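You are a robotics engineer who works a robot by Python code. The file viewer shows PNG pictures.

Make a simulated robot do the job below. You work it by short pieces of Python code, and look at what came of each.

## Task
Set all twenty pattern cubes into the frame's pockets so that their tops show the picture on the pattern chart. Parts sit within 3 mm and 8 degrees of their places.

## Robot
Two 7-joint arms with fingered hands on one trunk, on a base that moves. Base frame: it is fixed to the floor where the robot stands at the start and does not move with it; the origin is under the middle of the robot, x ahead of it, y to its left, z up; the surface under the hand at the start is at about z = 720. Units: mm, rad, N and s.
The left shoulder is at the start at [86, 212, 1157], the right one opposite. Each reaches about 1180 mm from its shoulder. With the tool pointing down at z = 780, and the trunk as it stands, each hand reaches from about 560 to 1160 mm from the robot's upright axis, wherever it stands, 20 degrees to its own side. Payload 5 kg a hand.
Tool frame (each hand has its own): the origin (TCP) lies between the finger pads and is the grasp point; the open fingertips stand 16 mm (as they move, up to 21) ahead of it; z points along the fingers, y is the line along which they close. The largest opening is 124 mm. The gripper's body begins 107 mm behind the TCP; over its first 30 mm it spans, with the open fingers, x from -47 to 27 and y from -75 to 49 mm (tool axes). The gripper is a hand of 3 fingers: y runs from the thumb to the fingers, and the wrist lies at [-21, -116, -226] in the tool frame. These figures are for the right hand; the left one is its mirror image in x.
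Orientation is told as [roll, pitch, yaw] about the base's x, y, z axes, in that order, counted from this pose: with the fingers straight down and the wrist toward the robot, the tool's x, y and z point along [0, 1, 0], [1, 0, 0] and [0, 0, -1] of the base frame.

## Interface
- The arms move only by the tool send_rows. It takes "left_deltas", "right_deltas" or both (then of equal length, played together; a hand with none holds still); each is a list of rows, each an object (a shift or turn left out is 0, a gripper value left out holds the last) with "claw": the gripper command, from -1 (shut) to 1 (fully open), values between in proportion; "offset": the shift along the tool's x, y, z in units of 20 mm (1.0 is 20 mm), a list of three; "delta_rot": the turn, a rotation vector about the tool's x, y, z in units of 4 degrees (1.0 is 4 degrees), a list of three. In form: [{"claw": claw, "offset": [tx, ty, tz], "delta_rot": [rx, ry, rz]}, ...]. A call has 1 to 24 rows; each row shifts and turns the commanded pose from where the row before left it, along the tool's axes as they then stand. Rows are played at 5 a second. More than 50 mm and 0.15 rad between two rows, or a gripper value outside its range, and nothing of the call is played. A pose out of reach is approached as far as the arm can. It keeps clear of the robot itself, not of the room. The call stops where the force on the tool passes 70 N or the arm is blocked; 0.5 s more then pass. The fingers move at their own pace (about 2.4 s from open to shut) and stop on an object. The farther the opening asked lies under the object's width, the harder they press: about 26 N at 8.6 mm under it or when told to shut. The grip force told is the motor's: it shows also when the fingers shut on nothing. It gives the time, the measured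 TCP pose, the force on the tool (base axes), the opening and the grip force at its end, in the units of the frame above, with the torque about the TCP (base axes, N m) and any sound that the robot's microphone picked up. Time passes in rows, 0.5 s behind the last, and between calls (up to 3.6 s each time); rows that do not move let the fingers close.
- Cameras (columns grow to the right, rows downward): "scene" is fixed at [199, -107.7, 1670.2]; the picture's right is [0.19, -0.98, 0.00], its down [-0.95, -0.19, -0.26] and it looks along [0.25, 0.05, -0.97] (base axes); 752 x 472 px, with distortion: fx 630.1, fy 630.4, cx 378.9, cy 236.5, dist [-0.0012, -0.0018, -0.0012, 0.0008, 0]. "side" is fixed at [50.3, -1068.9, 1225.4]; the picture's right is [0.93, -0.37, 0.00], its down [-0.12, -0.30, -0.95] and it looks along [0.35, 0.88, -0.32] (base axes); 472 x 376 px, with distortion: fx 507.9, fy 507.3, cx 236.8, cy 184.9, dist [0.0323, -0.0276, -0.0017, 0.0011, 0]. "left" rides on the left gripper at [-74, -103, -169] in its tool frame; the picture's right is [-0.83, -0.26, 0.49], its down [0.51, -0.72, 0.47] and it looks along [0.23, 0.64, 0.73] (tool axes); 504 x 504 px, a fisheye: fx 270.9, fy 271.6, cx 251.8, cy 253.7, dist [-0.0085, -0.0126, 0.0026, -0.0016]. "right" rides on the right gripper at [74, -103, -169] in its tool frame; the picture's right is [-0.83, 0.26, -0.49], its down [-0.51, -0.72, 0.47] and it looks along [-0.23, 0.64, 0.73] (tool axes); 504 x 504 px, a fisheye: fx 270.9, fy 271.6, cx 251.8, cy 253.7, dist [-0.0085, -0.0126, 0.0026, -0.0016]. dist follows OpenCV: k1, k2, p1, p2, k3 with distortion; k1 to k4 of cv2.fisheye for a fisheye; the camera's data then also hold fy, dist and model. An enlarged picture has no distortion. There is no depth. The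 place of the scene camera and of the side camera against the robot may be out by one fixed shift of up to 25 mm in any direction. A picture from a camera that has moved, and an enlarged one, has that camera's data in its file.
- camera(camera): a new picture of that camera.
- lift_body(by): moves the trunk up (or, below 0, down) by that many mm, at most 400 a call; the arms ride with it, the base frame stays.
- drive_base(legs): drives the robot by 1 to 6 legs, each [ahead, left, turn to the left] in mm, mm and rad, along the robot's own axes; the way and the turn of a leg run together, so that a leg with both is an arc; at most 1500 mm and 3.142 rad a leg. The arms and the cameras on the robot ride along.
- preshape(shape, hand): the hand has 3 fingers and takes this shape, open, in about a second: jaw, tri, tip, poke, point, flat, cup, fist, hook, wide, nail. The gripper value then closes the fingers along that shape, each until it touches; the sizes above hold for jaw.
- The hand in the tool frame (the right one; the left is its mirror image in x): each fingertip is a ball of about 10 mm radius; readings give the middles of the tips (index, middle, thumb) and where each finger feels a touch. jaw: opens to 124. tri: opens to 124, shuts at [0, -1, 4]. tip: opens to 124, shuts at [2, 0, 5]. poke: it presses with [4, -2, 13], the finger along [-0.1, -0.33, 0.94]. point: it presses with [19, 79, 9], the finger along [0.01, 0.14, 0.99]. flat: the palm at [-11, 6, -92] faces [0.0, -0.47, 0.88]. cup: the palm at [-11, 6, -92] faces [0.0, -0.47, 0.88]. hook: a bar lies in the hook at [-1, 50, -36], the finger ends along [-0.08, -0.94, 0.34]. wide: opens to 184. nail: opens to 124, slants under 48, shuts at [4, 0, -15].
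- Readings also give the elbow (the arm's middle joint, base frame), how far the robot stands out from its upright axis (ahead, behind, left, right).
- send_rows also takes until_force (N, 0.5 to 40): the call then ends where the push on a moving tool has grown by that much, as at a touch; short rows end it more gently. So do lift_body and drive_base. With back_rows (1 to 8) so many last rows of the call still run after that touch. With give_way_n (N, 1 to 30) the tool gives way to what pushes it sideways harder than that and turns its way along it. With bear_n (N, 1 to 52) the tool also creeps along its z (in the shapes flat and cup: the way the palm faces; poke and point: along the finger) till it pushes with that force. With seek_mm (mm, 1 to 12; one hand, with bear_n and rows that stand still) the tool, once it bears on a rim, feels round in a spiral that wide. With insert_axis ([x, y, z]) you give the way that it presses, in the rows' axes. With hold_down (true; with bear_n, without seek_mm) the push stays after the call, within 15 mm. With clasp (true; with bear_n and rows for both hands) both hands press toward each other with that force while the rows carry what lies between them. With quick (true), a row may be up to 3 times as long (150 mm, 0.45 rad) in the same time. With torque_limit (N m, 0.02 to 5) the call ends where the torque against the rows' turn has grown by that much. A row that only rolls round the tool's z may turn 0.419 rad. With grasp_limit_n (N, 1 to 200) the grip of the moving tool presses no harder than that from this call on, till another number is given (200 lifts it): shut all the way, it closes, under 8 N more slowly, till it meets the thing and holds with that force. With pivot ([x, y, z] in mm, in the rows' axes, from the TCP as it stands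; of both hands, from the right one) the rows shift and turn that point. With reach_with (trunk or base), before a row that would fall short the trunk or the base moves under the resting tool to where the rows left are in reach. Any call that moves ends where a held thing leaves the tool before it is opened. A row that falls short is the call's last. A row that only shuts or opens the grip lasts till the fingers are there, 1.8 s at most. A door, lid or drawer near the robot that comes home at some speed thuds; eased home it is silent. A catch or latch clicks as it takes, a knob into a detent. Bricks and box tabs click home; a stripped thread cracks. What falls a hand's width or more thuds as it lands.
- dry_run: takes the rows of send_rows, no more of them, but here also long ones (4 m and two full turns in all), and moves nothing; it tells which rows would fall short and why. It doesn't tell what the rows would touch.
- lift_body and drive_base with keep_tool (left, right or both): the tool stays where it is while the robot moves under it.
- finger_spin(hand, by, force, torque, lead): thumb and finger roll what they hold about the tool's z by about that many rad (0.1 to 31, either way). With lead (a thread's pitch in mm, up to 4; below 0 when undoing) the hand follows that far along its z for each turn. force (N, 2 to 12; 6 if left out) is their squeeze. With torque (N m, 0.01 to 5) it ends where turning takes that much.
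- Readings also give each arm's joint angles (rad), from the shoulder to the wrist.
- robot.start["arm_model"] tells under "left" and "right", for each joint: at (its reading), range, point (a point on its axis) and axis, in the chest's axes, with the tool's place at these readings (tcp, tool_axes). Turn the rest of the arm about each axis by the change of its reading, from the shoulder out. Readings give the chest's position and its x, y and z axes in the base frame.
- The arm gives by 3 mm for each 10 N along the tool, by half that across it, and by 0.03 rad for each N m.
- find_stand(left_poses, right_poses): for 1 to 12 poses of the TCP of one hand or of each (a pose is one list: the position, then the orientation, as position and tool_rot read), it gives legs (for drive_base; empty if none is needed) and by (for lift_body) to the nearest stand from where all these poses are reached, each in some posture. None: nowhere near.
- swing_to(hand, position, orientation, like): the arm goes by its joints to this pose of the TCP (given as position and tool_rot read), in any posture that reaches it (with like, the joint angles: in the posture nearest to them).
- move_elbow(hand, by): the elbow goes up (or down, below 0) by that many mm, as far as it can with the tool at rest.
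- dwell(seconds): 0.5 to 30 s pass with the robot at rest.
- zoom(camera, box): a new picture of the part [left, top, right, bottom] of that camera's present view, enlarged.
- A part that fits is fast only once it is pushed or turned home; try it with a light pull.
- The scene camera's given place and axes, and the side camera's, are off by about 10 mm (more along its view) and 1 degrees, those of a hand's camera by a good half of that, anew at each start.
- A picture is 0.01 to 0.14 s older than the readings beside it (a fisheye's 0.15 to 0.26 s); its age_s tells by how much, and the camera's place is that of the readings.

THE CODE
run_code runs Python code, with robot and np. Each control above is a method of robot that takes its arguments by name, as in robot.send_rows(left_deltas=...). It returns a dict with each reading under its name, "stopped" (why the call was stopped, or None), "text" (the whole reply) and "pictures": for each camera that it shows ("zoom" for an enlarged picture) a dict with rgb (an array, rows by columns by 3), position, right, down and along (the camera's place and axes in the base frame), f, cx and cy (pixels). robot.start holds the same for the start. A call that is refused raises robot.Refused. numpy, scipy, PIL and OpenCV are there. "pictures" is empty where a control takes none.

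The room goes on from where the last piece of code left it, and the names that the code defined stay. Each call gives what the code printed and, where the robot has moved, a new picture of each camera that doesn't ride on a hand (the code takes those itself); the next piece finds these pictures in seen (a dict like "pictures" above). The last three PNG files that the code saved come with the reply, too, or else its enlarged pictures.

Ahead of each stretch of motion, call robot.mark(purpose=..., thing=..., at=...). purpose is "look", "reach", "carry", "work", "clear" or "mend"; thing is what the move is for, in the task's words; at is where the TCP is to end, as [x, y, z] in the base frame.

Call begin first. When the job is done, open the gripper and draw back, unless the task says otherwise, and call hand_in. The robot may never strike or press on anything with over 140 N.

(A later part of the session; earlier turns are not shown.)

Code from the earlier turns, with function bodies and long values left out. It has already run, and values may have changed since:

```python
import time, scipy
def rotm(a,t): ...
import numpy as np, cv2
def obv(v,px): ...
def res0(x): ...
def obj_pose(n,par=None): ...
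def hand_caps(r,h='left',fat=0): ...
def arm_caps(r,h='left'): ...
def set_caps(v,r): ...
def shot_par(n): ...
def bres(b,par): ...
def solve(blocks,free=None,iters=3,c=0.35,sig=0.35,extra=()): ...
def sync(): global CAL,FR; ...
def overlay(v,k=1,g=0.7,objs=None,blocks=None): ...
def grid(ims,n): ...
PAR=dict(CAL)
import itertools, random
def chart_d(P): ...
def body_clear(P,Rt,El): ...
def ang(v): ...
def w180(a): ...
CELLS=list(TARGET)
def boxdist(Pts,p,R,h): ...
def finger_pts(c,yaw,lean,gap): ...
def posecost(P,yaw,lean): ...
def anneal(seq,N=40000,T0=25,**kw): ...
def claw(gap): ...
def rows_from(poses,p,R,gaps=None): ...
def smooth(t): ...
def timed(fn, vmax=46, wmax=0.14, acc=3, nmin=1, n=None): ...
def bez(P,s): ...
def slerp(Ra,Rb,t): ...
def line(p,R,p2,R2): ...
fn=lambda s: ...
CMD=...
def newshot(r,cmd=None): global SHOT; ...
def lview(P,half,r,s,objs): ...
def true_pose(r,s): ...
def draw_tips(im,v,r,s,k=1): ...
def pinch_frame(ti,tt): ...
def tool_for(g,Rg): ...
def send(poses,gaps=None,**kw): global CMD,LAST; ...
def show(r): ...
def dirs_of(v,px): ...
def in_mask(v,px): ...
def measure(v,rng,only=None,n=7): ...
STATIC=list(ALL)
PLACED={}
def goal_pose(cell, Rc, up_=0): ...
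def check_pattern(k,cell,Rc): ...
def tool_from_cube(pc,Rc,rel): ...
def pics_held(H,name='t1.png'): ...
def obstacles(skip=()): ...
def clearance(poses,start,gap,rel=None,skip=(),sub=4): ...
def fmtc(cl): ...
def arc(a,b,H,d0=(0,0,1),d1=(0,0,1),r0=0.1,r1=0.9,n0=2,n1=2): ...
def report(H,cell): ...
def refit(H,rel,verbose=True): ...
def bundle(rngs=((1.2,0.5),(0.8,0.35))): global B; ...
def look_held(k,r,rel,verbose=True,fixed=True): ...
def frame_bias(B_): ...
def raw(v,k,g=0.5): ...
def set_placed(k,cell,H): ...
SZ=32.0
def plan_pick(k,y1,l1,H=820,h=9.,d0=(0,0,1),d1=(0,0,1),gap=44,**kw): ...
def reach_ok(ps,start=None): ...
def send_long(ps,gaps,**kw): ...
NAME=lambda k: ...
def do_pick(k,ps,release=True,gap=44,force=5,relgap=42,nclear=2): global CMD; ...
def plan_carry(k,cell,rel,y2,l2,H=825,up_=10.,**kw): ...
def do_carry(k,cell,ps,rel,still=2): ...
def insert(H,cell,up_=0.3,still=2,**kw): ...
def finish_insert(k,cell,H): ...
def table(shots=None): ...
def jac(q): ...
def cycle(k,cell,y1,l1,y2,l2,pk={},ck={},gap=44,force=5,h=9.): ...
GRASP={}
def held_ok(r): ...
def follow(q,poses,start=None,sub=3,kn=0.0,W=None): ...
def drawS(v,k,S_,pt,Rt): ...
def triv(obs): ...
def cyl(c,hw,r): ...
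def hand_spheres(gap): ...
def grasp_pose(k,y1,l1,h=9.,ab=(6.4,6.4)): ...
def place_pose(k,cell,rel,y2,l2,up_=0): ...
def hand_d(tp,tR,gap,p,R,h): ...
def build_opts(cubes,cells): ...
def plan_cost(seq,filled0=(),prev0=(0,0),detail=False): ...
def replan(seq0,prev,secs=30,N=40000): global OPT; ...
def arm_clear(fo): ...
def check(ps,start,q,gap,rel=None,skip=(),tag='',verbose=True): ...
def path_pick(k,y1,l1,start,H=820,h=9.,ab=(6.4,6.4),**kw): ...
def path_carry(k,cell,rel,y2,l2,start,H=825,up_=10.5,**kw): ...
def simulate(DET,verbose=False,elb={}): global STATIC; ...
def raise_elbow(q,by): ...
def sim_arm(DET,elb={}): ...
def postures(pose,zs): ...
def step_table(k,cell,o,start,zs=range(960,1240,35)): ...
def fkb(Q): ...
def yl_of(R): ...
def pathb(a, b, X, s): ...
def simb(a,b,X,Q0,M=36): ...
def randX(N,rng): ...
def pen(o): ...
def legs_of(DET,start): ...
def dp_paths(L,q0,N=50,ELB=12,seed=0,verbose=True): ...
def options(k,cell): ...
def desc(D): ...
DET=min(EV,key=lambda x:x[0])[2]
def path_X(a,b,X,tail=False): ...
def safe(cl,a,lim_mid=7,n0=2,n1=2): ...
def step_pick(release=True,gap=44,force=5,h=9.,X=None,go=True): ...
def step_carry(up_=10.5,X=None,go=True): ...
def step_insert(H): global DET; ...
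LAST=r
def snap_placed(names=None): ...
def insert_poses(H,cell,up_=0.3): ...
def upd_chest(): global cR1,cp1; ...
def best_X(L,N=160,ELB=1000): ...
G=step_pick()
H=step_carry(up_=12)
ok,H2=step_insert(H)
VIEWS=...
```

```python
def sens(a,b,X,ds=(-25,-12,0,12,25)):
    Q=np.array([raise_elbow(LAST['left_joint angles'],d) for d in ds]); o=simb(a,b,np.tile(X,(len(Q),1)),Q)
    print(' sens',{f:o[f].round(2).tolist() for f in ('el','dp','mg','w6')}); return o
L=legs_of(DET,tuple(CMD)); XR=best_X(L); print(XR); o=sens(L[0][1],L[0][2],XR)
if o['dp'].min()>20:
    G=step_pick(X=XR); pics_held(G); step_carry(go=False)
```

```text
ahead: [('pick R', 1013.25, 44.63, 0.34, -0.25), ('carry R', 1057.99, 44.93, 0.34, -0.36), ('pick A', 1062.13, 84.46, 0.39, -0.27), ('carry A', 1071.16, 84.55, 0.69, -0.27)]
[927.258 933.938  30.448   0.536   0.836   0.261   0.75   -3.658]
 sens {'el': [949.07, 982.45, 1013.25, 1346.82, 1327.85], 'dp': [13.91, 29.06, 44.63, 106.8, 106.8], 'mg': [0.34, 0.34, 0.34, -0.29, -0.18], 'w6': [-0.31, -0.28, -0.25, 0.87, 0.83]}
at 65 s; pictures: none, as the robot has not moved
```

```python
def perturb(Q,dz):
    p,R,pts,axs=fkb(Q); Jt=np.concatenate([np.cross(axs,p[:,None]-pts)/1000,axs],2); Nn=np.linalg.svd(np.swapaxes(Jt,1,2))[2][:,-1]
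    g=(np.cross(axs[:,:3],pts[:,3:4]-pts[:,:3])[...,2]*Nn[:,:3]).sum(1); return Q+Nn*np.clip(dz/g,-.25,.25)[:,None]
_simb0=simb
def simr(a,b,X,Q0,M=28,dz=18):
    N=len(X); o=_simb0(a,b,np.vstack([X,X,X]),np.vstack([Q0,perturb(Q0,dz),perturb(Q0,-dz)]),M); r={}
    for f in ('Q','el','rows','jl'): r[f]=o[f][:N]
    for f in ('dp','dc','mg'): r[f]=o[f].reshape(3,N).min(0)
    r['w6']=o['w6'].reshape(3,N).max(0); r['spread']=np.ptp(o['el'].reshape(3,N),axis=0); return r
def pen(o): return 0.4*np.maximum(0,45-o['dp'])+50*(o['dp']<25)+0.3*np.maximum(0,25-o['dc'])+50*(o['dc']<8)+30*np.maximum(0,.28-o['mg'])+50*(o['mg']<.12)+30*np.maximum(0,o['w6']+.25)+50*(o['w6']>-.12)+0.1*np.maximum(0,o['spread']-55)
def dp_paths(L,q0,N=50,ELB=12,seed=0,verbose=True,beam=25):
    rng=np.random.default_rng(seed); states=[(0,np.array(q0,float),[])]
    for name,a,b in L:
        st=list(states); c0,q_,h0=min(states,key=lambda x:x[0]); z0=fkb(q_[None])[2][0,3,2]
        if ELB<500:
            for z,q in postures(a,range(960,1260,30)): st.append((c0+ELB+abs(z-z0)/50,q,h0+[('elbow',round(z0),round(z))]))
        els=fkb(np.array([x[1] for x in st]))[2][:,3,2]; keep={}
        for x,z in zip(st,els):
            kk=int(z//24)
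            if kk not in keep or x[0]<keep[kk][0]: keep[kk]=x
        st=list(keep.values()); X=np.vstack([randX(N,rng) for _ in st]); Q0=np.repeat([x[1] for x in st],N,0)
        o=simr(a,b,X,Q0); cost=np.repeat([x[0] for x in st],N)+pen(o)+o['rows']*.5+o['jl']*.3+1000*(o['mg']<0); keep={}
        for i in np.argsort(cost):
            kk=int(o['el'][i]//24)
            if kk not in keep and cost[i]<cost.min()+beam: keep[kk]=(cost[i],o['Q'][i],st[i//N][2]+[(name,X[i],{f:round(float(o[f][i]),2) for f in ('el','dp','dc','mg','w6','rows','spread')})])
        states=list(keep.values())
    bestp=min(states,key=lambda x:x[0])
    if verbose:
        print('cost',bestp[0])
        for h in bestp[2]: print(h if h[0]=='elbow' else (h[0],h[1][:3].round().tolist(),list(h[2].values())))
    return bestp
SEQ=[(k,c) for k,c,_,_ in DET]
cubes=[k for k in STATIC if len(k)==1]; cells=[c for c in CELLS if c not in PLACED]
OPT=build_opts(cubes,cells); kw=dict(filled0=tuple(PLACED),prev0=(-4,52))
_plan_cost0=plan_cost
def plan_cost(seq,filled0=(),prev0=(0,0),detail=False):
    D=_plan_cost0(seq,filled0,prev0,True)
    if detail: return D
    tot=0; prev=prev0
    for k,cell,o,c in D:
        tot+=c
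        if o is None: continue
        if k in 'RGI' and o[1]>0:
            if prev[1]>0 or (prev[0]<-45 and prev[1]<0): tot+=WT*(1.5 if k=='R' else 1)
            elif prev[0]<-45: tot+=WT*.4
            if o[2]<-45: tot+=WT*(.6 if k=='R' else .3)
        prev=(o[2],o[3])
    return tot
t0=time.time(); CAND={}
while time.time()-t0<45:
    WT=random.choice([6,12,25]); c,s_=anneal(random.choice(sorted(CAND.values())[:8]+[(0,SEQ)])[1],9000,T0=random.choice([8,15,30,50]),**kw); CAND[tuple(s_)]=(_plan_cost0(s_,**kw),s_)
CL=sorted(CAND.values()); print(len(CL),[round(c) for c,_ in CL[:30]])
EV=[]; t0=time.time()
for c,s_ in CL:
    if time.time()-t0>100: break
    D=plan_cost(s_,detail=True,**kw); bp=dp_paths(legs_of(D,tuple(CMD)),LAST['left_joint angles'],N=16,verbose=False)
    EV.append((c+bp[0],c,D,bp)); print(round(c),round(bp[0]),sum(h[0]=='elbow' for h in bp[2]),desc(D))
```

```text
12 [168, 169, 169, 169, 169, 169, 169, 169, 169, 169, 172, 176]
168 386 1 R00(-94,-51) A22(-4,45) L12(-94,-50) B32 D21(-4,45) E33! T01 G20(-4,-50) I30(-94,-48) O10 F11! J04(-4,-45) Q31! C14 S13!
169 346 2 A22(-4,45) L12(-94,-50) E32 B33! R00(-94,-51) D21(-4,45) T01 G20(-4,-50) I30(-94,-48) O10 C31! F11! J04(-4,-45) Q14 S13!
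169 344 2 A22(-4,45) L12(-94,-50) E32 B33! R00(-94,-51) D21(-4,45) T01 G20(-4,-50) I30(-94,-48) O10 F11! C31! J04(-4,-45) Q14 S13!
169 351 3 A22(-4,45) L12(-94,-50) E32 B33! R00(-94,-51) D21(-4,45) T01 G20(-4,-50) I30(-94,-48) O10 F11! J04(-4,-45) Q31! C14 S13!
169 339 2 A22(-4,45) L12(-94,-50) B32 E33! R00(-94,-51) D21(-4,45) T01 G20(-4,-50) I30(-94,-48) O10 F11! C31! J04(-4,-45) Q14 S13!
169 338 2 B00 A22(-4,45) L12(-94,-50) D21(-4,45) T01 G20(-4,-50) R32(-94,-51) O10 F11! E33! J04(-4,-45) I30(-94,-48) C14 Q31! S13!
169 341 2 B00 A22(-4,45) L12(-94,-50) D21(-4,45) T01 G20(-4,-50) R32(-94,-51) O10 F11! E33! J04(-4,-45) I30(-94,-48) Q14 C31! S13!
169 343 2 B00 A22(-4,45) L12(-94,-50) D21(-4,45) T01 G20(-4,-50) R32(-94,-51) O10 F11! J04(-4,-45) Q14 E33! S13! I30(-94,-48) C31!
169 386 2 E00 A22(-4,45) L12(-94,-50) D21(-4,45) T01 R32(-94,-51) B33! G20(-4,-50) I30(-94,-48) O10 C31! F11! J04(-4,-45) Q14 S13!
169 341 2 B00 A22(-4,45) L12(-94,-50) D21(-4,45) T01 R32(-94,-51) E33! G20(-4,-50) I30(-94,-48) O10 C31! F11! J04(-4,-45) Q14 S13!
172 418 3 A22(-4,45) L12(-94,-50) D21(-4,45) E00 R32(-94,-51) B33! T01 G20(-4,-50) I30(-94,-48) O10 F11! J04(-4,-45) Q31! C14 S13!
176 340 1 A22(-4,45) E32 R00(-94,-51) L12(-94,-50) D21(-4,45) B33! T01 G20(-4,-50) O10 F11! J04(-4,-45) I30(-94,-48) Q14 C31! S13!
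at 65 s; pictures: none, as the robot has not moved
```

```python
for i in (4,5):
    D=EV[i][2]; print(desc(D)); print([(k,o[5],tuple(map(float,o[7]))) for k,c,o,_ in D if min(o[7])<9 and o[7][1]>0]); bp=dp_paths(legs_of(D,tuple(CMD)),LAST['left_joint angles'],N=60,ELB=10)
```

```text
A22(-4,45) L12(-94,-50) B32 E33! R00(-94,-51) D21(-4,45) T01 G20(-4,-50) I30(-94,-48) O10 F11! C31! J04(-4,-45) Q14 S13!
[('L', (2, 9.5), (9.0, 2.3))]
cost 329.8519377058947
('pick A', [837.0, 836.0, 5.0], [1047.05, 67.97, 170.64, 0.35, -0.24, 18.71, 52.94])
('carry A', [852.0, 831.0, 17.0], [1084.46, 71.8, 170.49, 0.61, -0.26, 17.86, 27.89])
('pick L', [822.0, 822.0, 0.0], [1010.4, 89.13, 30.92, 0.43, -0.27, 13.37, 30.85])
('carry L', [885.0, 907.0, -15.0], [1059.61, 86.72, 30.79, 0.42, -0.27, 16.63, 33.16])
('pick B', [827.0, 869.0, 24.0], [1076.07, 93.09, 95.92, 0.65, -0.27, 9.37, 65.09])
('carry B', [822.0, 822.0, 0.0], [1104.08, 150.8, 95.7, 0.67, -0.85, 8.54, 30.52])
('pick E', [822.0, 822.0, 0.0], [1058.22, 144.04, 77.72, 0.42, -0.94, 13.24, 28.84])
('carry E', [857.0, 900.0, -40.0], [1154.54, 105.0, 77.62, 0.21, -0.43, 18.14, 94.59])
('pick R', [881.0, 836.0, -2.0], [1022.87, 39.8, 271.77, 0.25, -0.88, 11.19, 37.78])
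('carry R', [912.0, 932.0, -40.0], [1074.75, 40.61, 271.59, 0.24, -0.42, 25.53, 11.53])
('elbow', 1075, 1017)
('pick D', [887.0, 898.0, 36.0], [945.23, 3.74, 173.51, 0.5, -0.38, 15.28, 65.44])
('elbow', 945, 1053)
('carry D', [822.0, 822.0, 0.0], [1081.88, 118.66, 173.06, 0.5, -0.37, 16.51, 18.15])
('pick T', [894.0, 837.0, -5.0], [1114.53, 150.39, 109.28, 0.42, -0.35, 9.15, 89.22])
('carry T', [822.0, 822.0, 0.0], [1135.73, 160.99, 109.17, 0.59, -0.72, 4.88, 32.14])
('pick G', [894.0, 831.0, 24.0], [1027.99, 37.83, 182.96, 0.56, -0.65, 10.25, 34.26])
('carry G', [831.0, 867.0, -20.0], [1157.47, 37.76, 182.82, 0.26, -0.65, 13.99, 47.8])
('pick I', [834.0, 829.0, -2.0], [982.91, 57.34, 150.36, 0.29, -0.55, 14.86, 28.37])
('carry I', [880.0, 826.0, 16.0], [1103.02, 54.05, 150.23, 0.37, -0.25, 21.17, 6.76])
('pick O', [831.0, 825.0, -19.0], [1052.5, 65.8, 243.45, 0.3, -0.32, 8.7, 69.8])
('carry O', [822.0, 822.0, 0.0], [1066.26, 97.2, 243.35, 0.65, -0.85, 8.57, 23.06])
('pick F', [822.0, 822.0, 0.0], [1041.59, 135.13, 131.18, 0.63, -1.1, 8.26, 46.94])
('carry F', [822.0, 822.0, 0.0], [1064.71, 139.56, 131.1, 0.69, -1.12, 7.18, 29.49])
('pick C', [824.0, 823.0, 4.0], [1062.68, 124.49, 93.9, 0.68, -0.64, 10.69, 60.17])
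('carry C', [822.0, 822.0, 0.0], [1081.91, 134.25, 93.81, 0.72, -0.68, 11.04, 21.29])
('pick J', [843.0, 839.0, -10.0], [1041.23, 39.84, 218.15, 0.55, -0.25, 14.21, 39.46])
('carry J', [822.0, 825.0, -4.0], [1127.51, 40.8, 136.91, 0.37, -0.27, 12.49, 61.28])
('pick Q', [822.0, 822.0, 0.0], [1050.96, 104.69, 131.81, 0.39, -1.36, 8.46, 42.55])
('carry Q', [890.0, 853.0, 32.0], [1076.99, 106.31, 180.88, 0.39, -0.71, 13.84, 18.94])
('pick S', [850.0, 823.0, -22.0], [1085.39, 137.77, 176.46, 0.63, -0.55, 11.49, 74.77])
('carry S', [822.0, 822.0, 0.0], [1078.56, 152.93, 207.48, 0.71, -0.6, 11.82, 15.47])
B00 A22(-4,45) L12(-94,-50) D21(-4,45) T01 G20(-4,-50) R32(-94,-51) O10 F11! E33! J04(-4,-45) I30(-94,-48) C14 Q31! S13!
[('L', (2, 9.5), (9.0, 2.3))]
cost 318.61609311263635
('pick B', [822.0, 822.0, 0.0], [1053.32, 106.8, 95.78, 0.35, -0.24, 13.71, 52.15])
('carry B', [822.0, 822.0, 0.0], [1068.11, 132.39, 95.7, 0.61, -0.9, 9.73, 23.48])
('pick A', [824.0, 822.0, 6.0], [1024.87, 57.14, 170.59, 0.6, -0.29, 8.3, 59.84])
('carry A', [842.0, 824.0, -7.0], [1082.57, 63.46, 170.49, 0.58, -0.28, 18.14, 27.07])
('pick L', [822.0, 822.0, 0.0], [1008.65, 87.41, 30.92, 0.43, -0.27, 13.37, 30.85])
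('carry L', [879.0, 875.0, 27.0], [1057.26, 85.01, 30.79, 0.4, -0.25, 16.52, 33.94])
('pick D', [906.0, 904.0, 7.0], [966.41, 23.93, 173.55, 0.61, -0.25, 13.72, 67.1])
('carry D', [842.0, 851.0, 12.0], [1086.51, 39.1, 173.06, 0.42, -0.35, 21.09, 26.47])
('pick T', [853.0, 841.0, -20.0], [1128.4, 155.67, 109.29, 0.39, -0.35, 8.3, 96.16])
('carry T', [822.0, 822.0, 0.0], [1148.22, 167.32, 109.17, 0.52, -0.7, 4.88, 32.76])
('pick G', [917.0, 893.0, -45.0], [1044.94, 44.62, 183.25, 0.4, -0.63, 11.68, 33.07])
('carry G', [877.0, 870.0, -19.0], [1187.59, 44.55, 182.82, 0.12, -0.63, 13.89, 54.5])
('pick R', [827.0, 826.0, -13.0], [1014.19, 37.32, 249.77, 0.16, -0.88, 13.68, 30.59])
('carry R', [922.0, 851.0, 25.0], [1106.58, 36.19, 271.59, 0.2, -0.14, 22.48, 4.49])
('elbow', 1107, 1078)
('pick O', [822.0, 822.0, 0.0], [1058.43, 40.23, 243.44, 0.44, -0.16, 7.61, 84.61])
('carry O', [822.0, 822.0, 0.0], [1070.05, 100.09, 243.35, 0.66, -0.83, 8.57, 22.93])
('pick F', [822.0, 822.0, 0.0], [1046.55, 139.12, 131.18, 0.64, -1.09, 8.26, 47.08])
('carry F', [822.0, 822.0, 0.0], [1068.77, 143.58, 131.1, 0.68, -1.11, 7.18, 29.4])
('pick E', [822.0, 822.0, 0.0], [1040.46, 139.99, 77.72, 0.42, -1.05, 13.85, 30.5])
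('carry E', [844.0, 829.0, 4.0], [1128.44, 100.6, 77.62, 0.38, -0.47, 14.81, 88.53])
('pick J', [828.0, 827.0, 4.0], [1056.08, 47.79, 218.11, 0.38, -0.26, 7.16, 23.97])
('carry J', [826.0, 842.0, -6.0], [1153.83, 45.79, 136.96, 0.33, -0.25, 12.86, 69.47])
('pick I', [888.0, 837.0, -27.0], [986.24, 58.53, 131.81, 0.37, -0.55, 13.94, 32.61])
('carry I', [911.0, 868.0, 47.0], [1102.22, 57.17, 150.23, 0.38, -0.38, 22.1, 6.79])
('pick C', [842.0, 823.0, -10.0], [1029.44, 85.32, 93.9, 0.31, -0.37, 12.46, 68.63])
('carry C', [822.0, 822.0, 0.0], [1035.87, 102.73, 93.81, 0.79, -0.76, 7.72, 26.37])
('pick Q', [870.0, 833.0, 18.0], [990.34, 49.15, 176.46, 0.4, -0.8, 12.58, 63.58])
('carry Q', [822.0, 822.0, 0.0], [1088.91, 60.12, 287.29, 0.36, -0.71, 11.61, 20.28])
('pick S', [840.0, 881.0, -14.0], [1056.4, 111.12, 254.17, 0.49, -0.63, 14.62, 72.57])
('carry S', [822.0, 822.0, 0.0], [1065.42, 127.79, 207.48, 0.72, -0.67, 11.82, 17.12])
at 65 s; pictures: none, as the robot has not moved
```

```python
def parse(s): return [(t[0],(int(t[1]),int(t[2]))) for t in s.split()]
EV2=[]
for s_ in ('A22 L12 B32 E33 R00 T01 G20 D21 O10 F11 J04 I30 Q14 C31 S13','A22 L12 B32 E33 R00 T01 D21 G20 I30 O10 F11 C31 J04 Q14 S13','A22 L12 E32 B33 R00 T01 G20 D21 O10 F11 J04 I30 C14 Q31 S13','A22 L12 E32 B33 G20 R00 T01 D21 O10 F11 J04 I30 Q14 C31 S13'):
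    D=plan_cost(parse(s_),detail=True,**kw); print(round(_plan_cost0(parse(s_),**kw)),desc(D),[(k,o[5],tuple(map(float,o[7]))) for k,c,o,_ in D if min(o[7])<9 and o[7][1]>0])
    bp=dp_paths(legs_of(D,tuple(CMD)),LAST['left_joint angles'],N=50,ELB=10,verbose=False); EV2.append((D,bp))
    print('  ',round(bp[0]),[h if h[0]=='elbow' else (h[0],h[2]['dp'],h[2]['mg'],h[2]['w6']) for h in bp[2] if h[0]=='elbow' or h[2]['dp']<40 or h[2]['mg']<.25 or h[2]['w6']>-.22])
```

```text
178 A22(-4,45) L12(-94,-50) B32 E33! R00(-94,-51) T01 G20(-4,-50) D21(-4,45) O10 F11! J04(-4,-45) I30(-94,-48) Q14 C31! S13! [('L', (2, 9.5), (9.0, 2.3)), ('D', (2, 9.5), (7.0, 4.4))]
   261 [('carry E', 105.2, 0.23, -0.28), ('pick R', 51.62, 0.24, -0.84), ('carry R', 50.0, 0.12, -0.29), ('elbow', 1069, 1017), ('pick G', 29.61, 0.5, -0.67), ('carry G', 30.38, 0.32, -0.67), ('pick Q', 60.11, 0.21, -0.32)]
172 A22(-4,45) L12(-94,-50) B32 E33! R00(-94,-51) T01 D21(-4,45) G20(-4,-50) I30(-94,-48) O10 F11! C31! J04(-4,-45) Q14 S13! [('L', (2, 9.5), (9.0, 2.3))]
   252 [('carry E', 105.2, 0.23, -0.28), ('pick R', 51.62, 0.24, -0.84), ('carry R', 50.0, 0.12, -0.29), ('elbow', 1069, 998), ('pick G', 34.41, 0.23, -0.18), ('carry G', 39.87, 0.29, -0.55)]
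178 A22(-4,45) L12(-94,-50) E32 B33! R00(-94,-51) T01 G20(-4,-50) D21(-4,45) O10 F11! J04(-4,-45) I30(-94,-48) C14 Q31! S13! [('L', (2, 9.5), (9.0, 2.3)), ('D', (2, 9.5), (7.0, 4.4))]
   273 [('elbow', 1050, 1160), ('pick R', 33.15, 0.32, -0.69), ('carry R', 32.58, 0.32, -0.29), ('elbow', 1064, 1017), ('pick G', 26.86, 0.49, -0.67), ('carry G', 27.58, 0.35, -0.67)]
179 A22(-4,45) L12(-94,-50) E32 B33! G20(-4,-50) R00(-94,-51) T01 D21(-4,45) O10 F11! J04(-4,-45) I30(-94,-48) Q14 C31! S13! [('L', (2, 9.5), (9.0, 2.3)), ('D', (2, 9.5), (7.0, 4.4))]
   259 [('pick G', 35.69, 0.38, -0.65), ('carry G', 35.76, 0.17, -0.65), ('pick R', 41.52, 0.19, -0.86), ('carry R', 40.44, 0.22, -0.3), ('elbow', 1064, 998), ('pick Q', 47.4, 0.2, -0.32)]
at 65 s; pictures: none, as the robot has not moved
```

```python
DET=EV2[1][0]
def best_X(L,N=70,ELB=12,H=6):
    upd_chest(); bp=dp_paths(L[:H],LAST['left_joint angles'],N=N,ELB=ELB,verbose=False)
    if bp[2][0][0]=='elbow':
        b2=dp_paths(L[:H],LAST['left_joint angles'],N=N,ELB=1000,verbose=False); print(' wants',bp[2][0],round(bp[0]),'without',round(b2[0]))
        assert b2[0]<bp[0]+8,'elbow move wanted'; bp=b2
    print(' ahead:',[(h if h[0]=='elbow' else (h[0],)+tuple(h[2][f] for f in ('el','dp','mg','w6'))) for h in bp[2][:4]]); return bp[2][0][1]
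EB_T=np.array([2.0,0,-0.8]); EB_F=np.array([1.3,0.8,0.3])
G=step_pick(); H=step_carry(up_=11)
```

```text
ahead: [('pick A', 1040.76, 65.6, 0.35, -0.24), ('carry A', 1057.0, 69.8, 0.69, -0.28), ('pick L', 987.12, 67.64, 0.37, -0.32), ('carry L', 1017.19, 64.27, 0.36, -0.36)]
pick A 22 rows: 4P* 9P* 26P* 33P* 38P* 42P* 46P* 50N* 52N* 55N* 57N* 59N* 62N* 65N* 70N* 70A 69A 65A 57A 27A 5A 4A
  pick A arm: panel 76 chart 239 table 69 joint margin 0.52 (end 0.74) elbow z 1040..1127 end 1040 [ 1.81  0.83 -1.64  1.77  1.05 -0.32 -0.73]
t 72.8 pos [520.7 -25.4 750.8] -cmd [1.6 1.5 0.5] [-2.9 -3.1  0.9] F [0.4, -0.2, 0.0] gap 28.5 gf 4.5 tips [-1.6, 22.9, 4.5] [-0.3, -25.6, 3.1] el [119.9, 438.2, 1044.8] chest [-228.6, -101.7, 1169.3] [('left_touch', [[-2.3, 15.0, 5.0], None, [-0.8, -16.7, 2.7]])]
shot 21 [ 0.1 -0.3  0.8  2.9  3.   1. ] {'n': 291, 'med': 0.084, 'inl': 0.96} | held [('left', 31, 0.05, 0), ('side', 20, 0.07, 0), ('scene', 24, 0.03, 2)] sd [ 0.13  0.2   0.17 12.22 11.03 10.41]
 true-cmd [1.68 1.21 1.34] [ 0.  -0.1  2. ]  in hand [-2.21 -1.49 14.4 ] change [-1.32  0.85  1.46] [ 0.2 -0.6  0.5]
 ahead: [('carry A', 1060.83, 70.19, 0.69, -0.27), ('pick L', 988.3, 68.84, 0.37, -0.33), ('carry L', 1017.28, 65.18, 0.36, -0.37), ('pick B', 1003.48, 78.14, 0.7, -0.37)]
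carry A 20 rows: 15F/17ri 23F/19F 34F/18F 42F/21F 44F/27F 46F/33F 50N*/41F 44N*/37N* 41N*/28N* 39N*/22N* 39P*/19N* 38P*/19P* 37P*/19P* 35P*/18P* 35P*/17P* 34P*/14P* 32P*/11P* 28P*/9P* 20fr/8fr 16fr/5fr
  carry A arm: panel 87 chart 247 table 91 joint margin 0.69 (end 0.79) elbow z 1051..1086 end 1061 [ 1.57  1.24 -1.39  1.72  1.96 -0.37  0.28]
t 77.3 pos [445.8 205.4 764.9] -cmd [ 1.2 -0.8 -0.2] [-0.3 -4.2 -0.6] F [-0.2, 0.0, 0.3] gap 24.9 gf 5.2 tips [-1.6, 22.9, 4.5] [-0.4, -25.2, 3.3] el [-48.5, 550.5, 1064.0] chest [-228.6, -101.6, 1169.1] [('left_touch', [[-2.5, 16.4, 4.5], None, [-0.8, -16.7, 4.0]])]
shot 22 [ 0.1  0.8  0.3 -1.4  0.2 -1.2] {'n': 605, 'med': 0.111, 'inl': 0.89} | held [('left', 75, 0.04, 0), ('side', 56, 0.14, 2), ('scene', 68, 0.02, 0)] sd [0.08 0.07 0.12 5.95 6.27 6.03]
 true-cmd [1.32 0.04 0.07] [-1.8 -4.  -1.8]  in hand [-2.5  -1.05 15.48] change [-0.29  0.44  1.08] [ 0.   0.4 -1.5]
 cube - seat [ 0.46 -1.75 10.22] deg [0.3 0.8 1. ]
at 77 s; pictures: scene, side, t1.png
```

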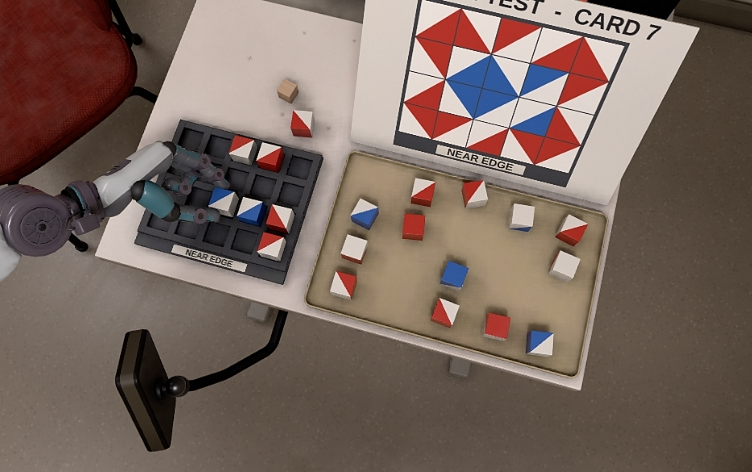

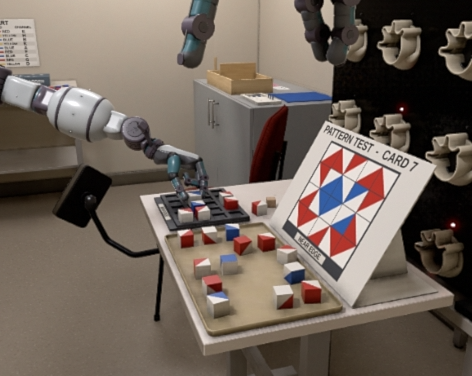

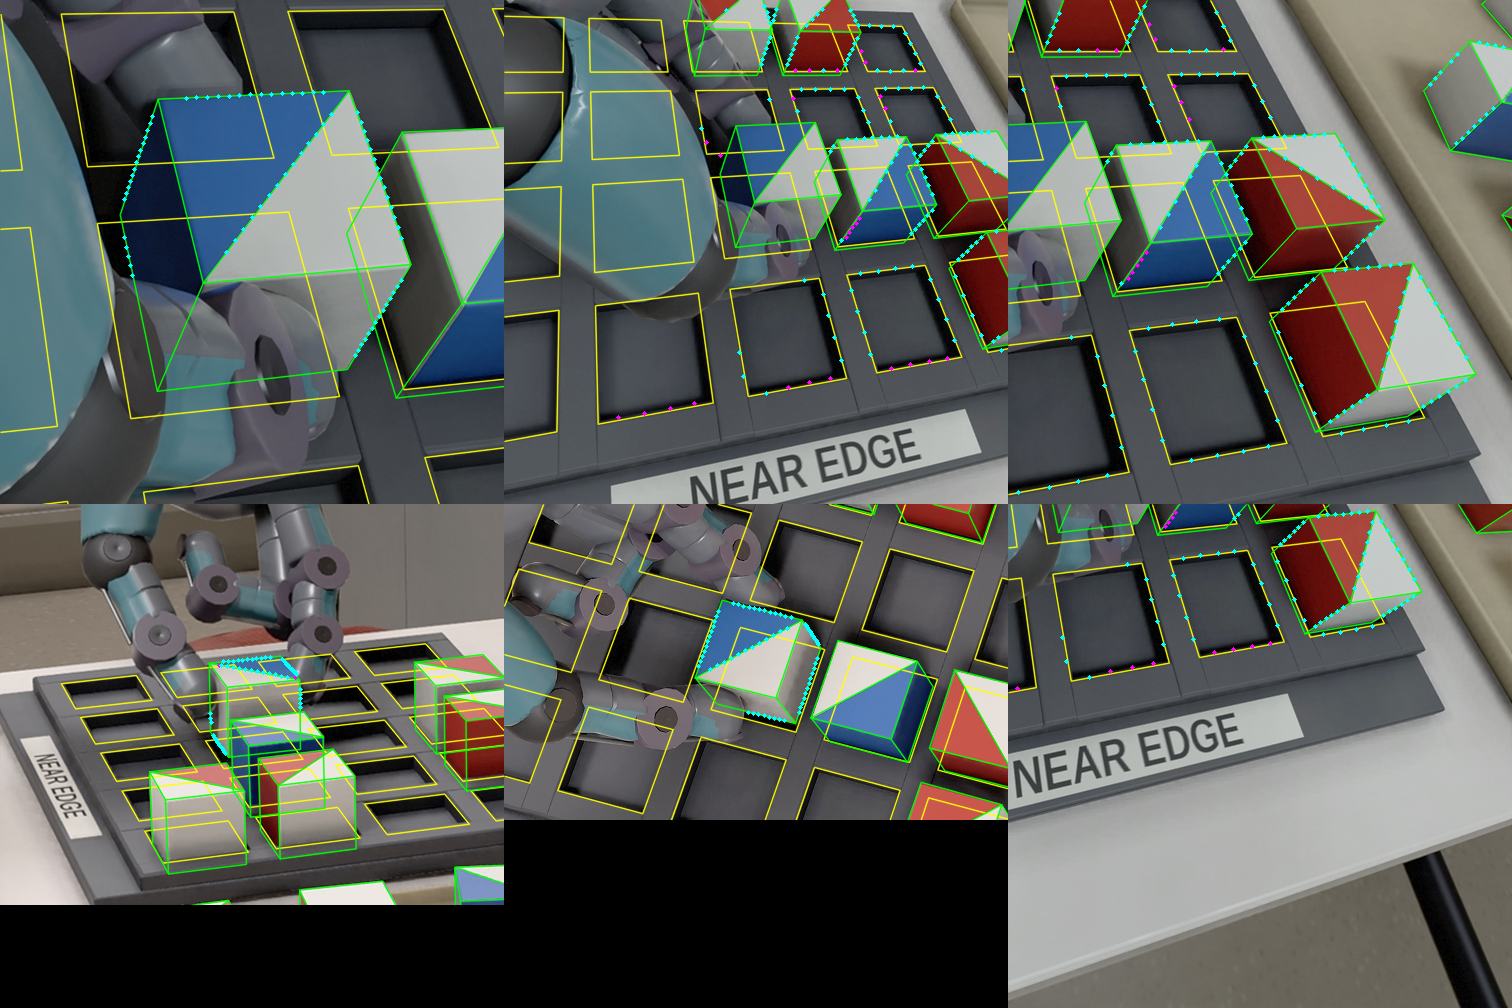

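```python
DRIFT=np.array([0.3,0,0])
ok,H2=step_insert(H)
if ok:
    Rf=rotm([0,0,1],PAR['frame'][3]/1000)
    for l1,ab in ((40,(2,9.5)),(43,(2,9.5)),(43,(1,10)),(45,(1,10)),(43,(-1,9.5))):
        tp,tR,rel_,_=grasp_pose('L',-101,l1,ab=ab); t2=place_pose('L',(1,2),rel_,-94,l1-90)
        print(l1,ab,fmtc(clearance([(tp,tR)],(tp,tR),44,sub=1)),[(n,round(min(hand_d(*t2,g,*obj_pose(n),SZ/2) for g in (31,42)),1)) for n in ('P*','A*','N*')],fmtc(clearance([(tp,tR)],(tp,tR),44,skip=['L'],sub=1)))
```

```text
t 79.0 pos [445.4 207.4 755.3] -cmd [ 1.5 -0.6  0.1] [ 4.8 -5.4  1.6] F [-0.1, 0.2, -0.2] gap 26.1 gf 5.0 tips [-1.6, 22.9, 4.5] [-1.3, -25.0, 2.3] el [-47.7, 550.6, 1053.6] chest [-228.6, -101.7, 1169.1] [('left_touch', [[-2.0, 16.5, 5.1], None, [-1.3, -16.0, 3.5]])]
 mean force [-0.1, -0.15, 0.05]
shot 23 [ 0.1  1.1  0.2 -1.6  0.7 -0.8] {'n': 570, 'med': 0.108, 'inl': 0.88} | held [('left', 69, 0.05, 0), ('side', 40, 0.14, 4), ('scene', 47, 0.02, 0)] sd [0.1  0.1  0.13 8.47 8.8  6.38]
 true-cmd [1.55 0.51 0.31] [ 3.2 -4.7  0.8]  in hand [-2.59 -1.09 15.27] change [-0.08 -0.04 -0.21] [ 0.7 -0.7  0.1]
 cube - seat [-0.07  0.6   0.68] deg [-0.4  0.4 -0.4]
SEATED
40 (2, 9.5) 4L [('P*', np.float64(2.6)), ('A*', np.float64(10.1)), ('N*', np.float64(23.8))] 6ta
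43 (2, 9.5) 4L [('P*', np.float64(3.9)), ('A*', np.float64(10.2)), ('N*', np.float64(24.5))] 6ta
43 (1, 10) 4L [('P*', np.float64(4.9)), ('A*', np.float64(10.7)), ('N*', np.float64(24.7))] 5ta
45 (1, 10) 4L [('P*', np.float64(5.6)), ('A*', np.float64(10.8)), ('N*', np.float64(25.3))] 5ta
43 (-1, 9.5) 3ta [('P*', np.float64(5.4)), ('A*', np.float64(11.5)), ('N*', np.float64(24.5))] 3ta
at 79 s; pictures: scene, side, t1.png
```

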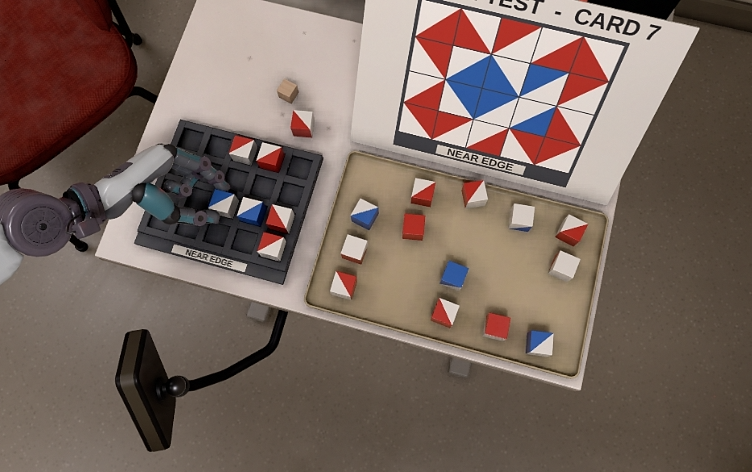

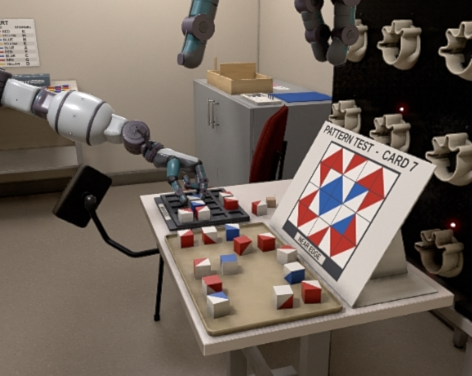

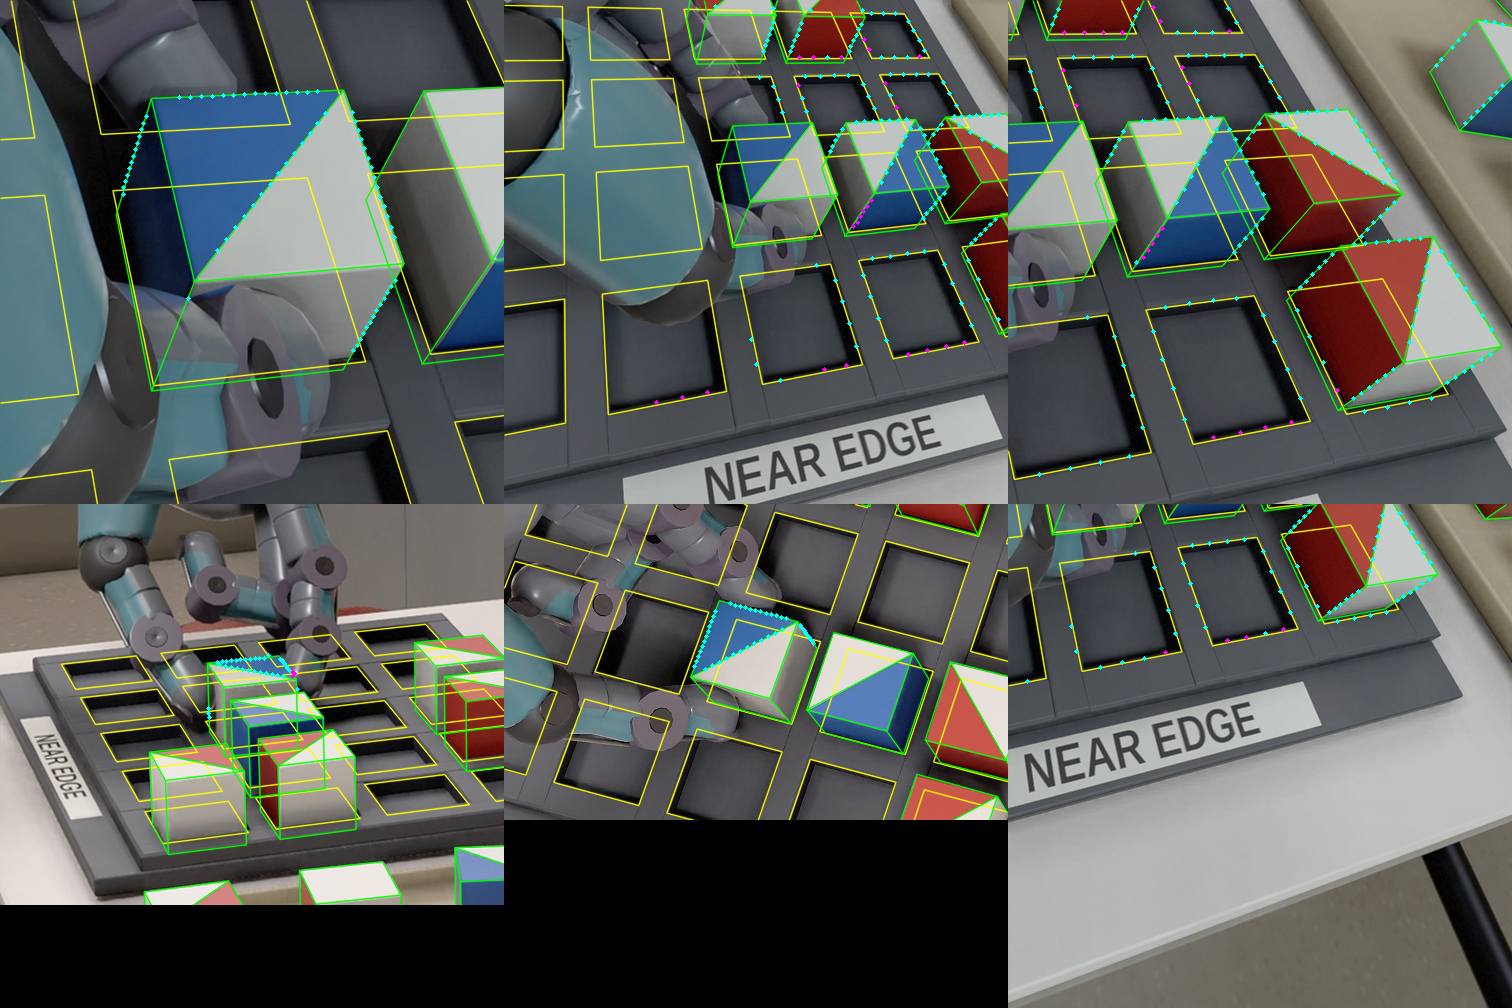

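```python
X0=np.array([824,842,0,.1,.84,.1,.84,0.])
def randX(N,rng):
    X=np.tile(X0,(N,1)); k=rng.random((N,1))**.7
    Xr=np.c_[rng.uniform(824,940,N),rng.uniform(842,940,N),rng.uniform(-50,70,N),rng.uniform(.1,.5,N),rng.uniform(.45,.84,N),rng.uniform(.1,.5,N),rng.uniform(.45,.84,N),rng.uniform(-20,20,N)]
    X[1:]=(X+(Xr-X)*k)[1:]; X[:,4]=np.maximum(X[:,4],X[:,3]+.3); X[:,6]=np.maximum(X[:,6],X[:,5]+.3); return X
k,cell,o,c=DET[0]; assert k=='L'; DET[0]=(k,cell,(o[0],43,o[2],-47,o[4],(2,10))+o[6:],c)
EB_T=np.array([1.9,0.3,0.]); EB_F=np.array([1.4,0.2,0.1])
G=step_pick(); pics_held(G); step_carry(go=False,up_=11)
```

```text
ahead: [('pick L', 986.17, 73.62, 0.31, -0.33), ('carry L', 1020.45, 69.61, 0.31, -0.41), ('pick B', 1003.46, 79.07, 0.71, -0.42), ('carry B', 1041.45, 82.54, 0.73, -1.03)]
pick L 16 rows: 3A* 8A* 24A* 35P* 41P* 44M* 47M* 53M* 60J 59J 58J 55L 45L 23L 4L 4L
  pick L arm: panel 85 chart 20 table 74 joint margin 0.35 (end 0.36) elbow z 986..1062 end 986 [ 1.76  0.15 -1.4   0.81  2.14 -1.64 -0.85]
t 85.2 pos [ 414.5 -177.3  745.8] -cmd [0.9 0.4 2. ] [-2.5 -1.7  1.6] F [0.0, 0.3, 0.9] gap 26.9 gf 5.4 tips [-1.3, 20.7, 5.3] [-0.1, -26.8, 3.7] el [234.7, 152.0, 985.4] chest [-227.9, -99.5, 1168.6] [('left_touch', [[-1.2, 14.1, 5.4], None, [-1.2, -18.3, 3.2]])]
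shot 24 [-0.9 -0.1 -0.4  2.4  0.5 -0.9] {'n': 224, 'med': 0.092, 'inl': 1.0} | held [('left', 55, 0.09, 0), ('side', 43, 0.05, 0), ('scene', 20, 0.11, 0)] sd [0.12 0.15 0.11 6.13 9.49 8.66]
 true-cmd [-0.04  0.33  1.61] [-0.  -1.2  0.8]  in hand [-4.61 -2.7  11.91] change [ 2.22 -0.16 -0.27] [ 0.5 -0.1  1.4]
 ahead: [('carry L', 1057.36, 68.92, 0.31, -0.24), ('pick B', 1067.06, 95.28, 0.68, -0.32), ('carry B', 1096.71, 143.68, 0.7, -0.87), ('pick E', 1056.82, 143.96, 0.41, -1.01)]
carry L 21 rows: 10ta/25Q 23G/24Q 46G/32Q 75Q/59Q 87J/78G 85J/75J 85J/71J 85J/70J 86J/69J 87J/69J 88J/69J 88J/69J 84N*/71N* 82N*/67N* 81N*/66N* 77P*/64N* 67A*/53P* 43A*/26A* 19P*/12A* 11P*/9fr 8P*/5fr
  carry L arm: panel 88 chart 28 table 89 joint margin 0.36 (end 0.73) elbow z 991..1090 end 1053 [ 1.59  1.19 -1.38  1.78  2.04 -0.36 -1.84]
at 85 s; pictures: scene, side, t1.png
```

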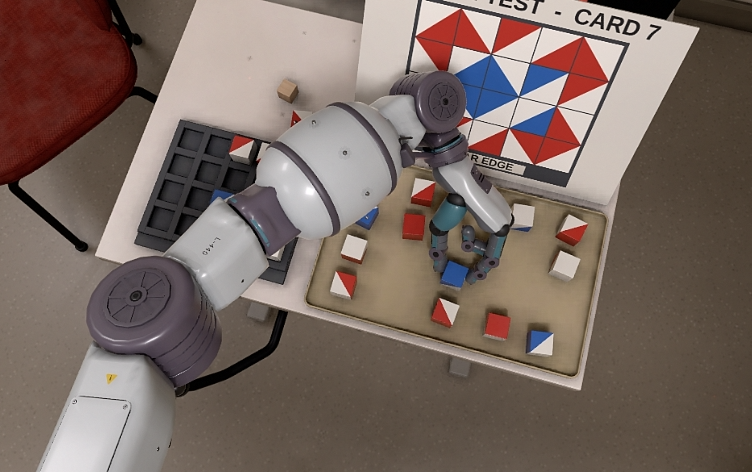

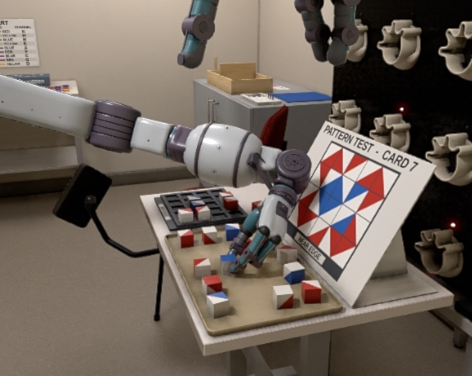

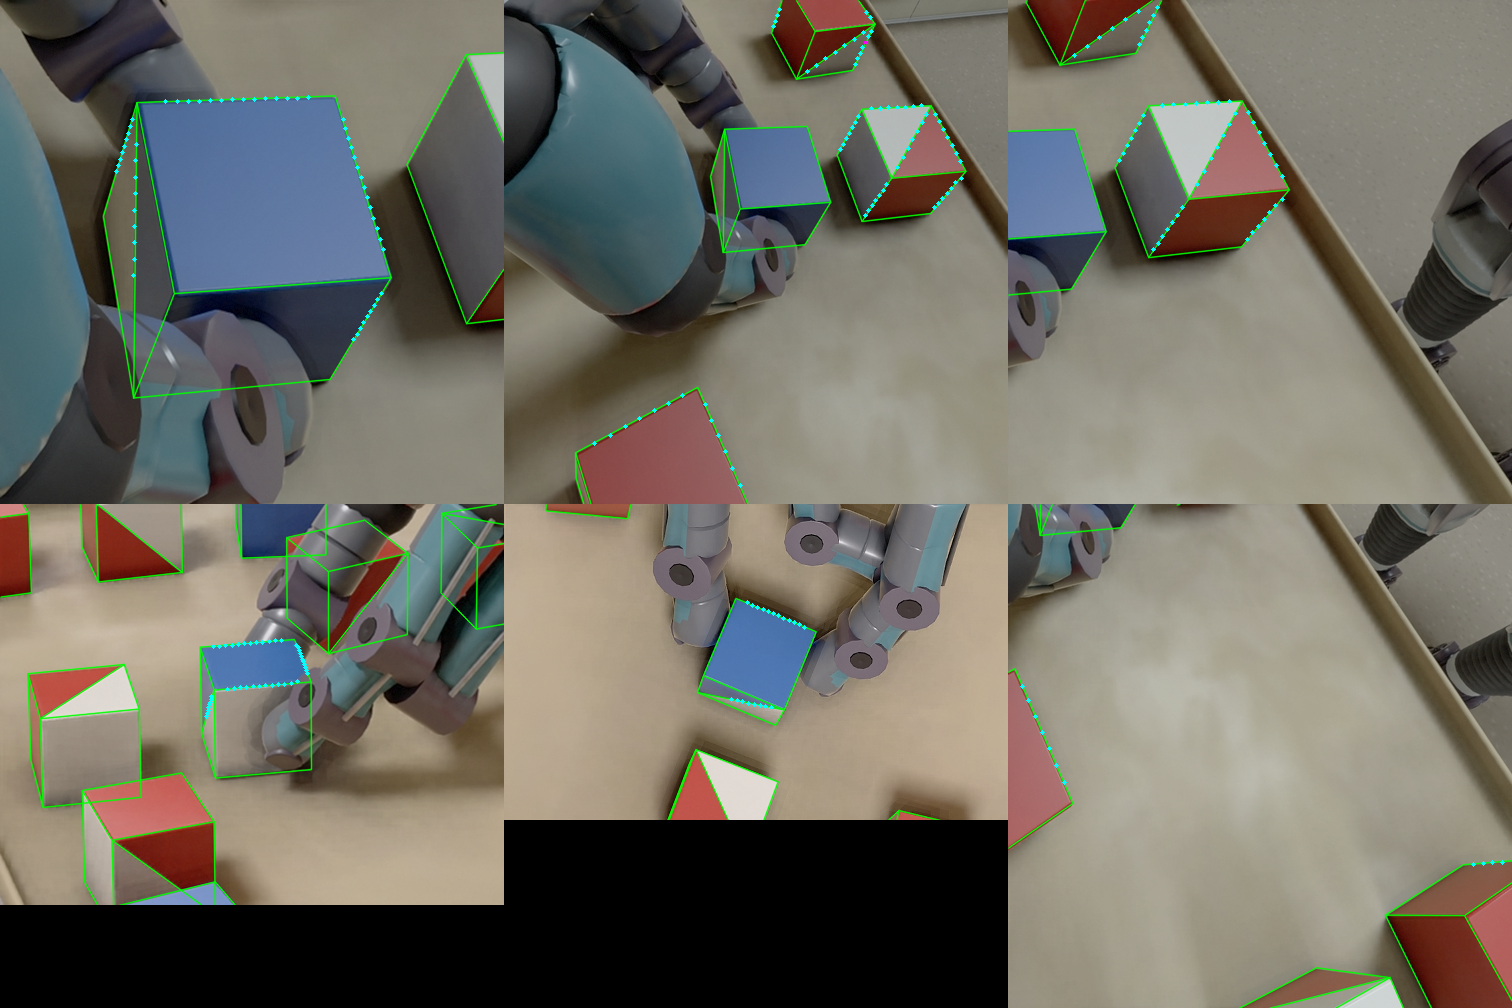

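```python
H=step_carry(up_=11)
def seat_room(H,cell,up_=0.3,gaps=(31,40,44)):
    pg,Rg=goal_pose(cell,H['Rc'],up_); tp,tR=tool_from_cube(pg,Rg,H['rel'])
    print(' room at seat',[(g,fmtc(clearance([(tp,tR)],(tp,tR),g,sub=1)),round(clearance([(tp,tR)],(tp,tR),g,sub=1)[0][0][0],1)) for g in gaps])
seat_room(H,DET[0][1])
```

```text
ahead: [('carry L', 1057.36, 68.92, 0.31, -0.24), ('pick B', 1067.06, 95.28, 0.68, -0.32), ('carry B', 1096.71, 143.68, 0.7, -0.87), ('pick E', 1056.82, 143.96, 0.41, -1.01)]
carry L 21 rows: 10ta/25Q 23G/24Q 46G/32Q 75Q/59Q 87J/78G 85J/75J 85J/71J 85J/70J 86J/69J 87J/69J 88J/69J 88J/69J 84N*/71N* 82N*/67N* 81N*/66N* 77P*/64N* 67A*/53P* 43A*/26A* 19P*/12A* 11P*/9fr 8P*/5fr
  carry L arm: panel 88 chart 28 table 89 joint margin 0.36 (end 0.73) elbow z 991..1090 end 1053 [ 1.59  1.19 -1.38  1.78  2.04 -0.36 -1.84]
t 90.1 pos [484.  190.1 769. ] -cmd [ 0.9 -0.2  0.7] [3.4 0.4 4.7] F [0.1, -0.9, -0.7] gap 27.5 gf 5.2 tips [-1.3, 20.7, 5.3] [-0.1, -26.8, 3.7] el [-31.1, 539.7, 1040.4] chest [-227.9, -99.5, 1168.2] [('left_touch', [[-1.5, 13.8, 4.8], None, [-0.5, -17.0, 4.1]])]
shot 25 [-0.5  0.3 -0.4 -1.5 -0.7  0.9] {'n': 599, 'med': 0.119, 'inl': 0.85} | held [('left', 52, 0.08, 0), ('side', 57, 0.18, 14), ('scene', 42, 0.02, 1)] sd [ 0.09  0.11  0.1  10.4   7.43  6.56]
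 true-cmd [0.41 0.05 0.36] [ 1.8 -0.3  5.6]  in hand [-4.36 -2.97 11.85] change [ 0.25 -0.27 -0.06] [ 0.3  0.  -0.1]
 cube - seat [-0.85  0.19 11.47] deg [ 0.3 -0.   0.6]
 room at seat [(31, '2P*', np.float64(2.7)), (40, '2P*', np.float64(2.8)), (44, '2P*', np.float64(2.9))]
at 90 s; pictures: scene, side, t1.png
```

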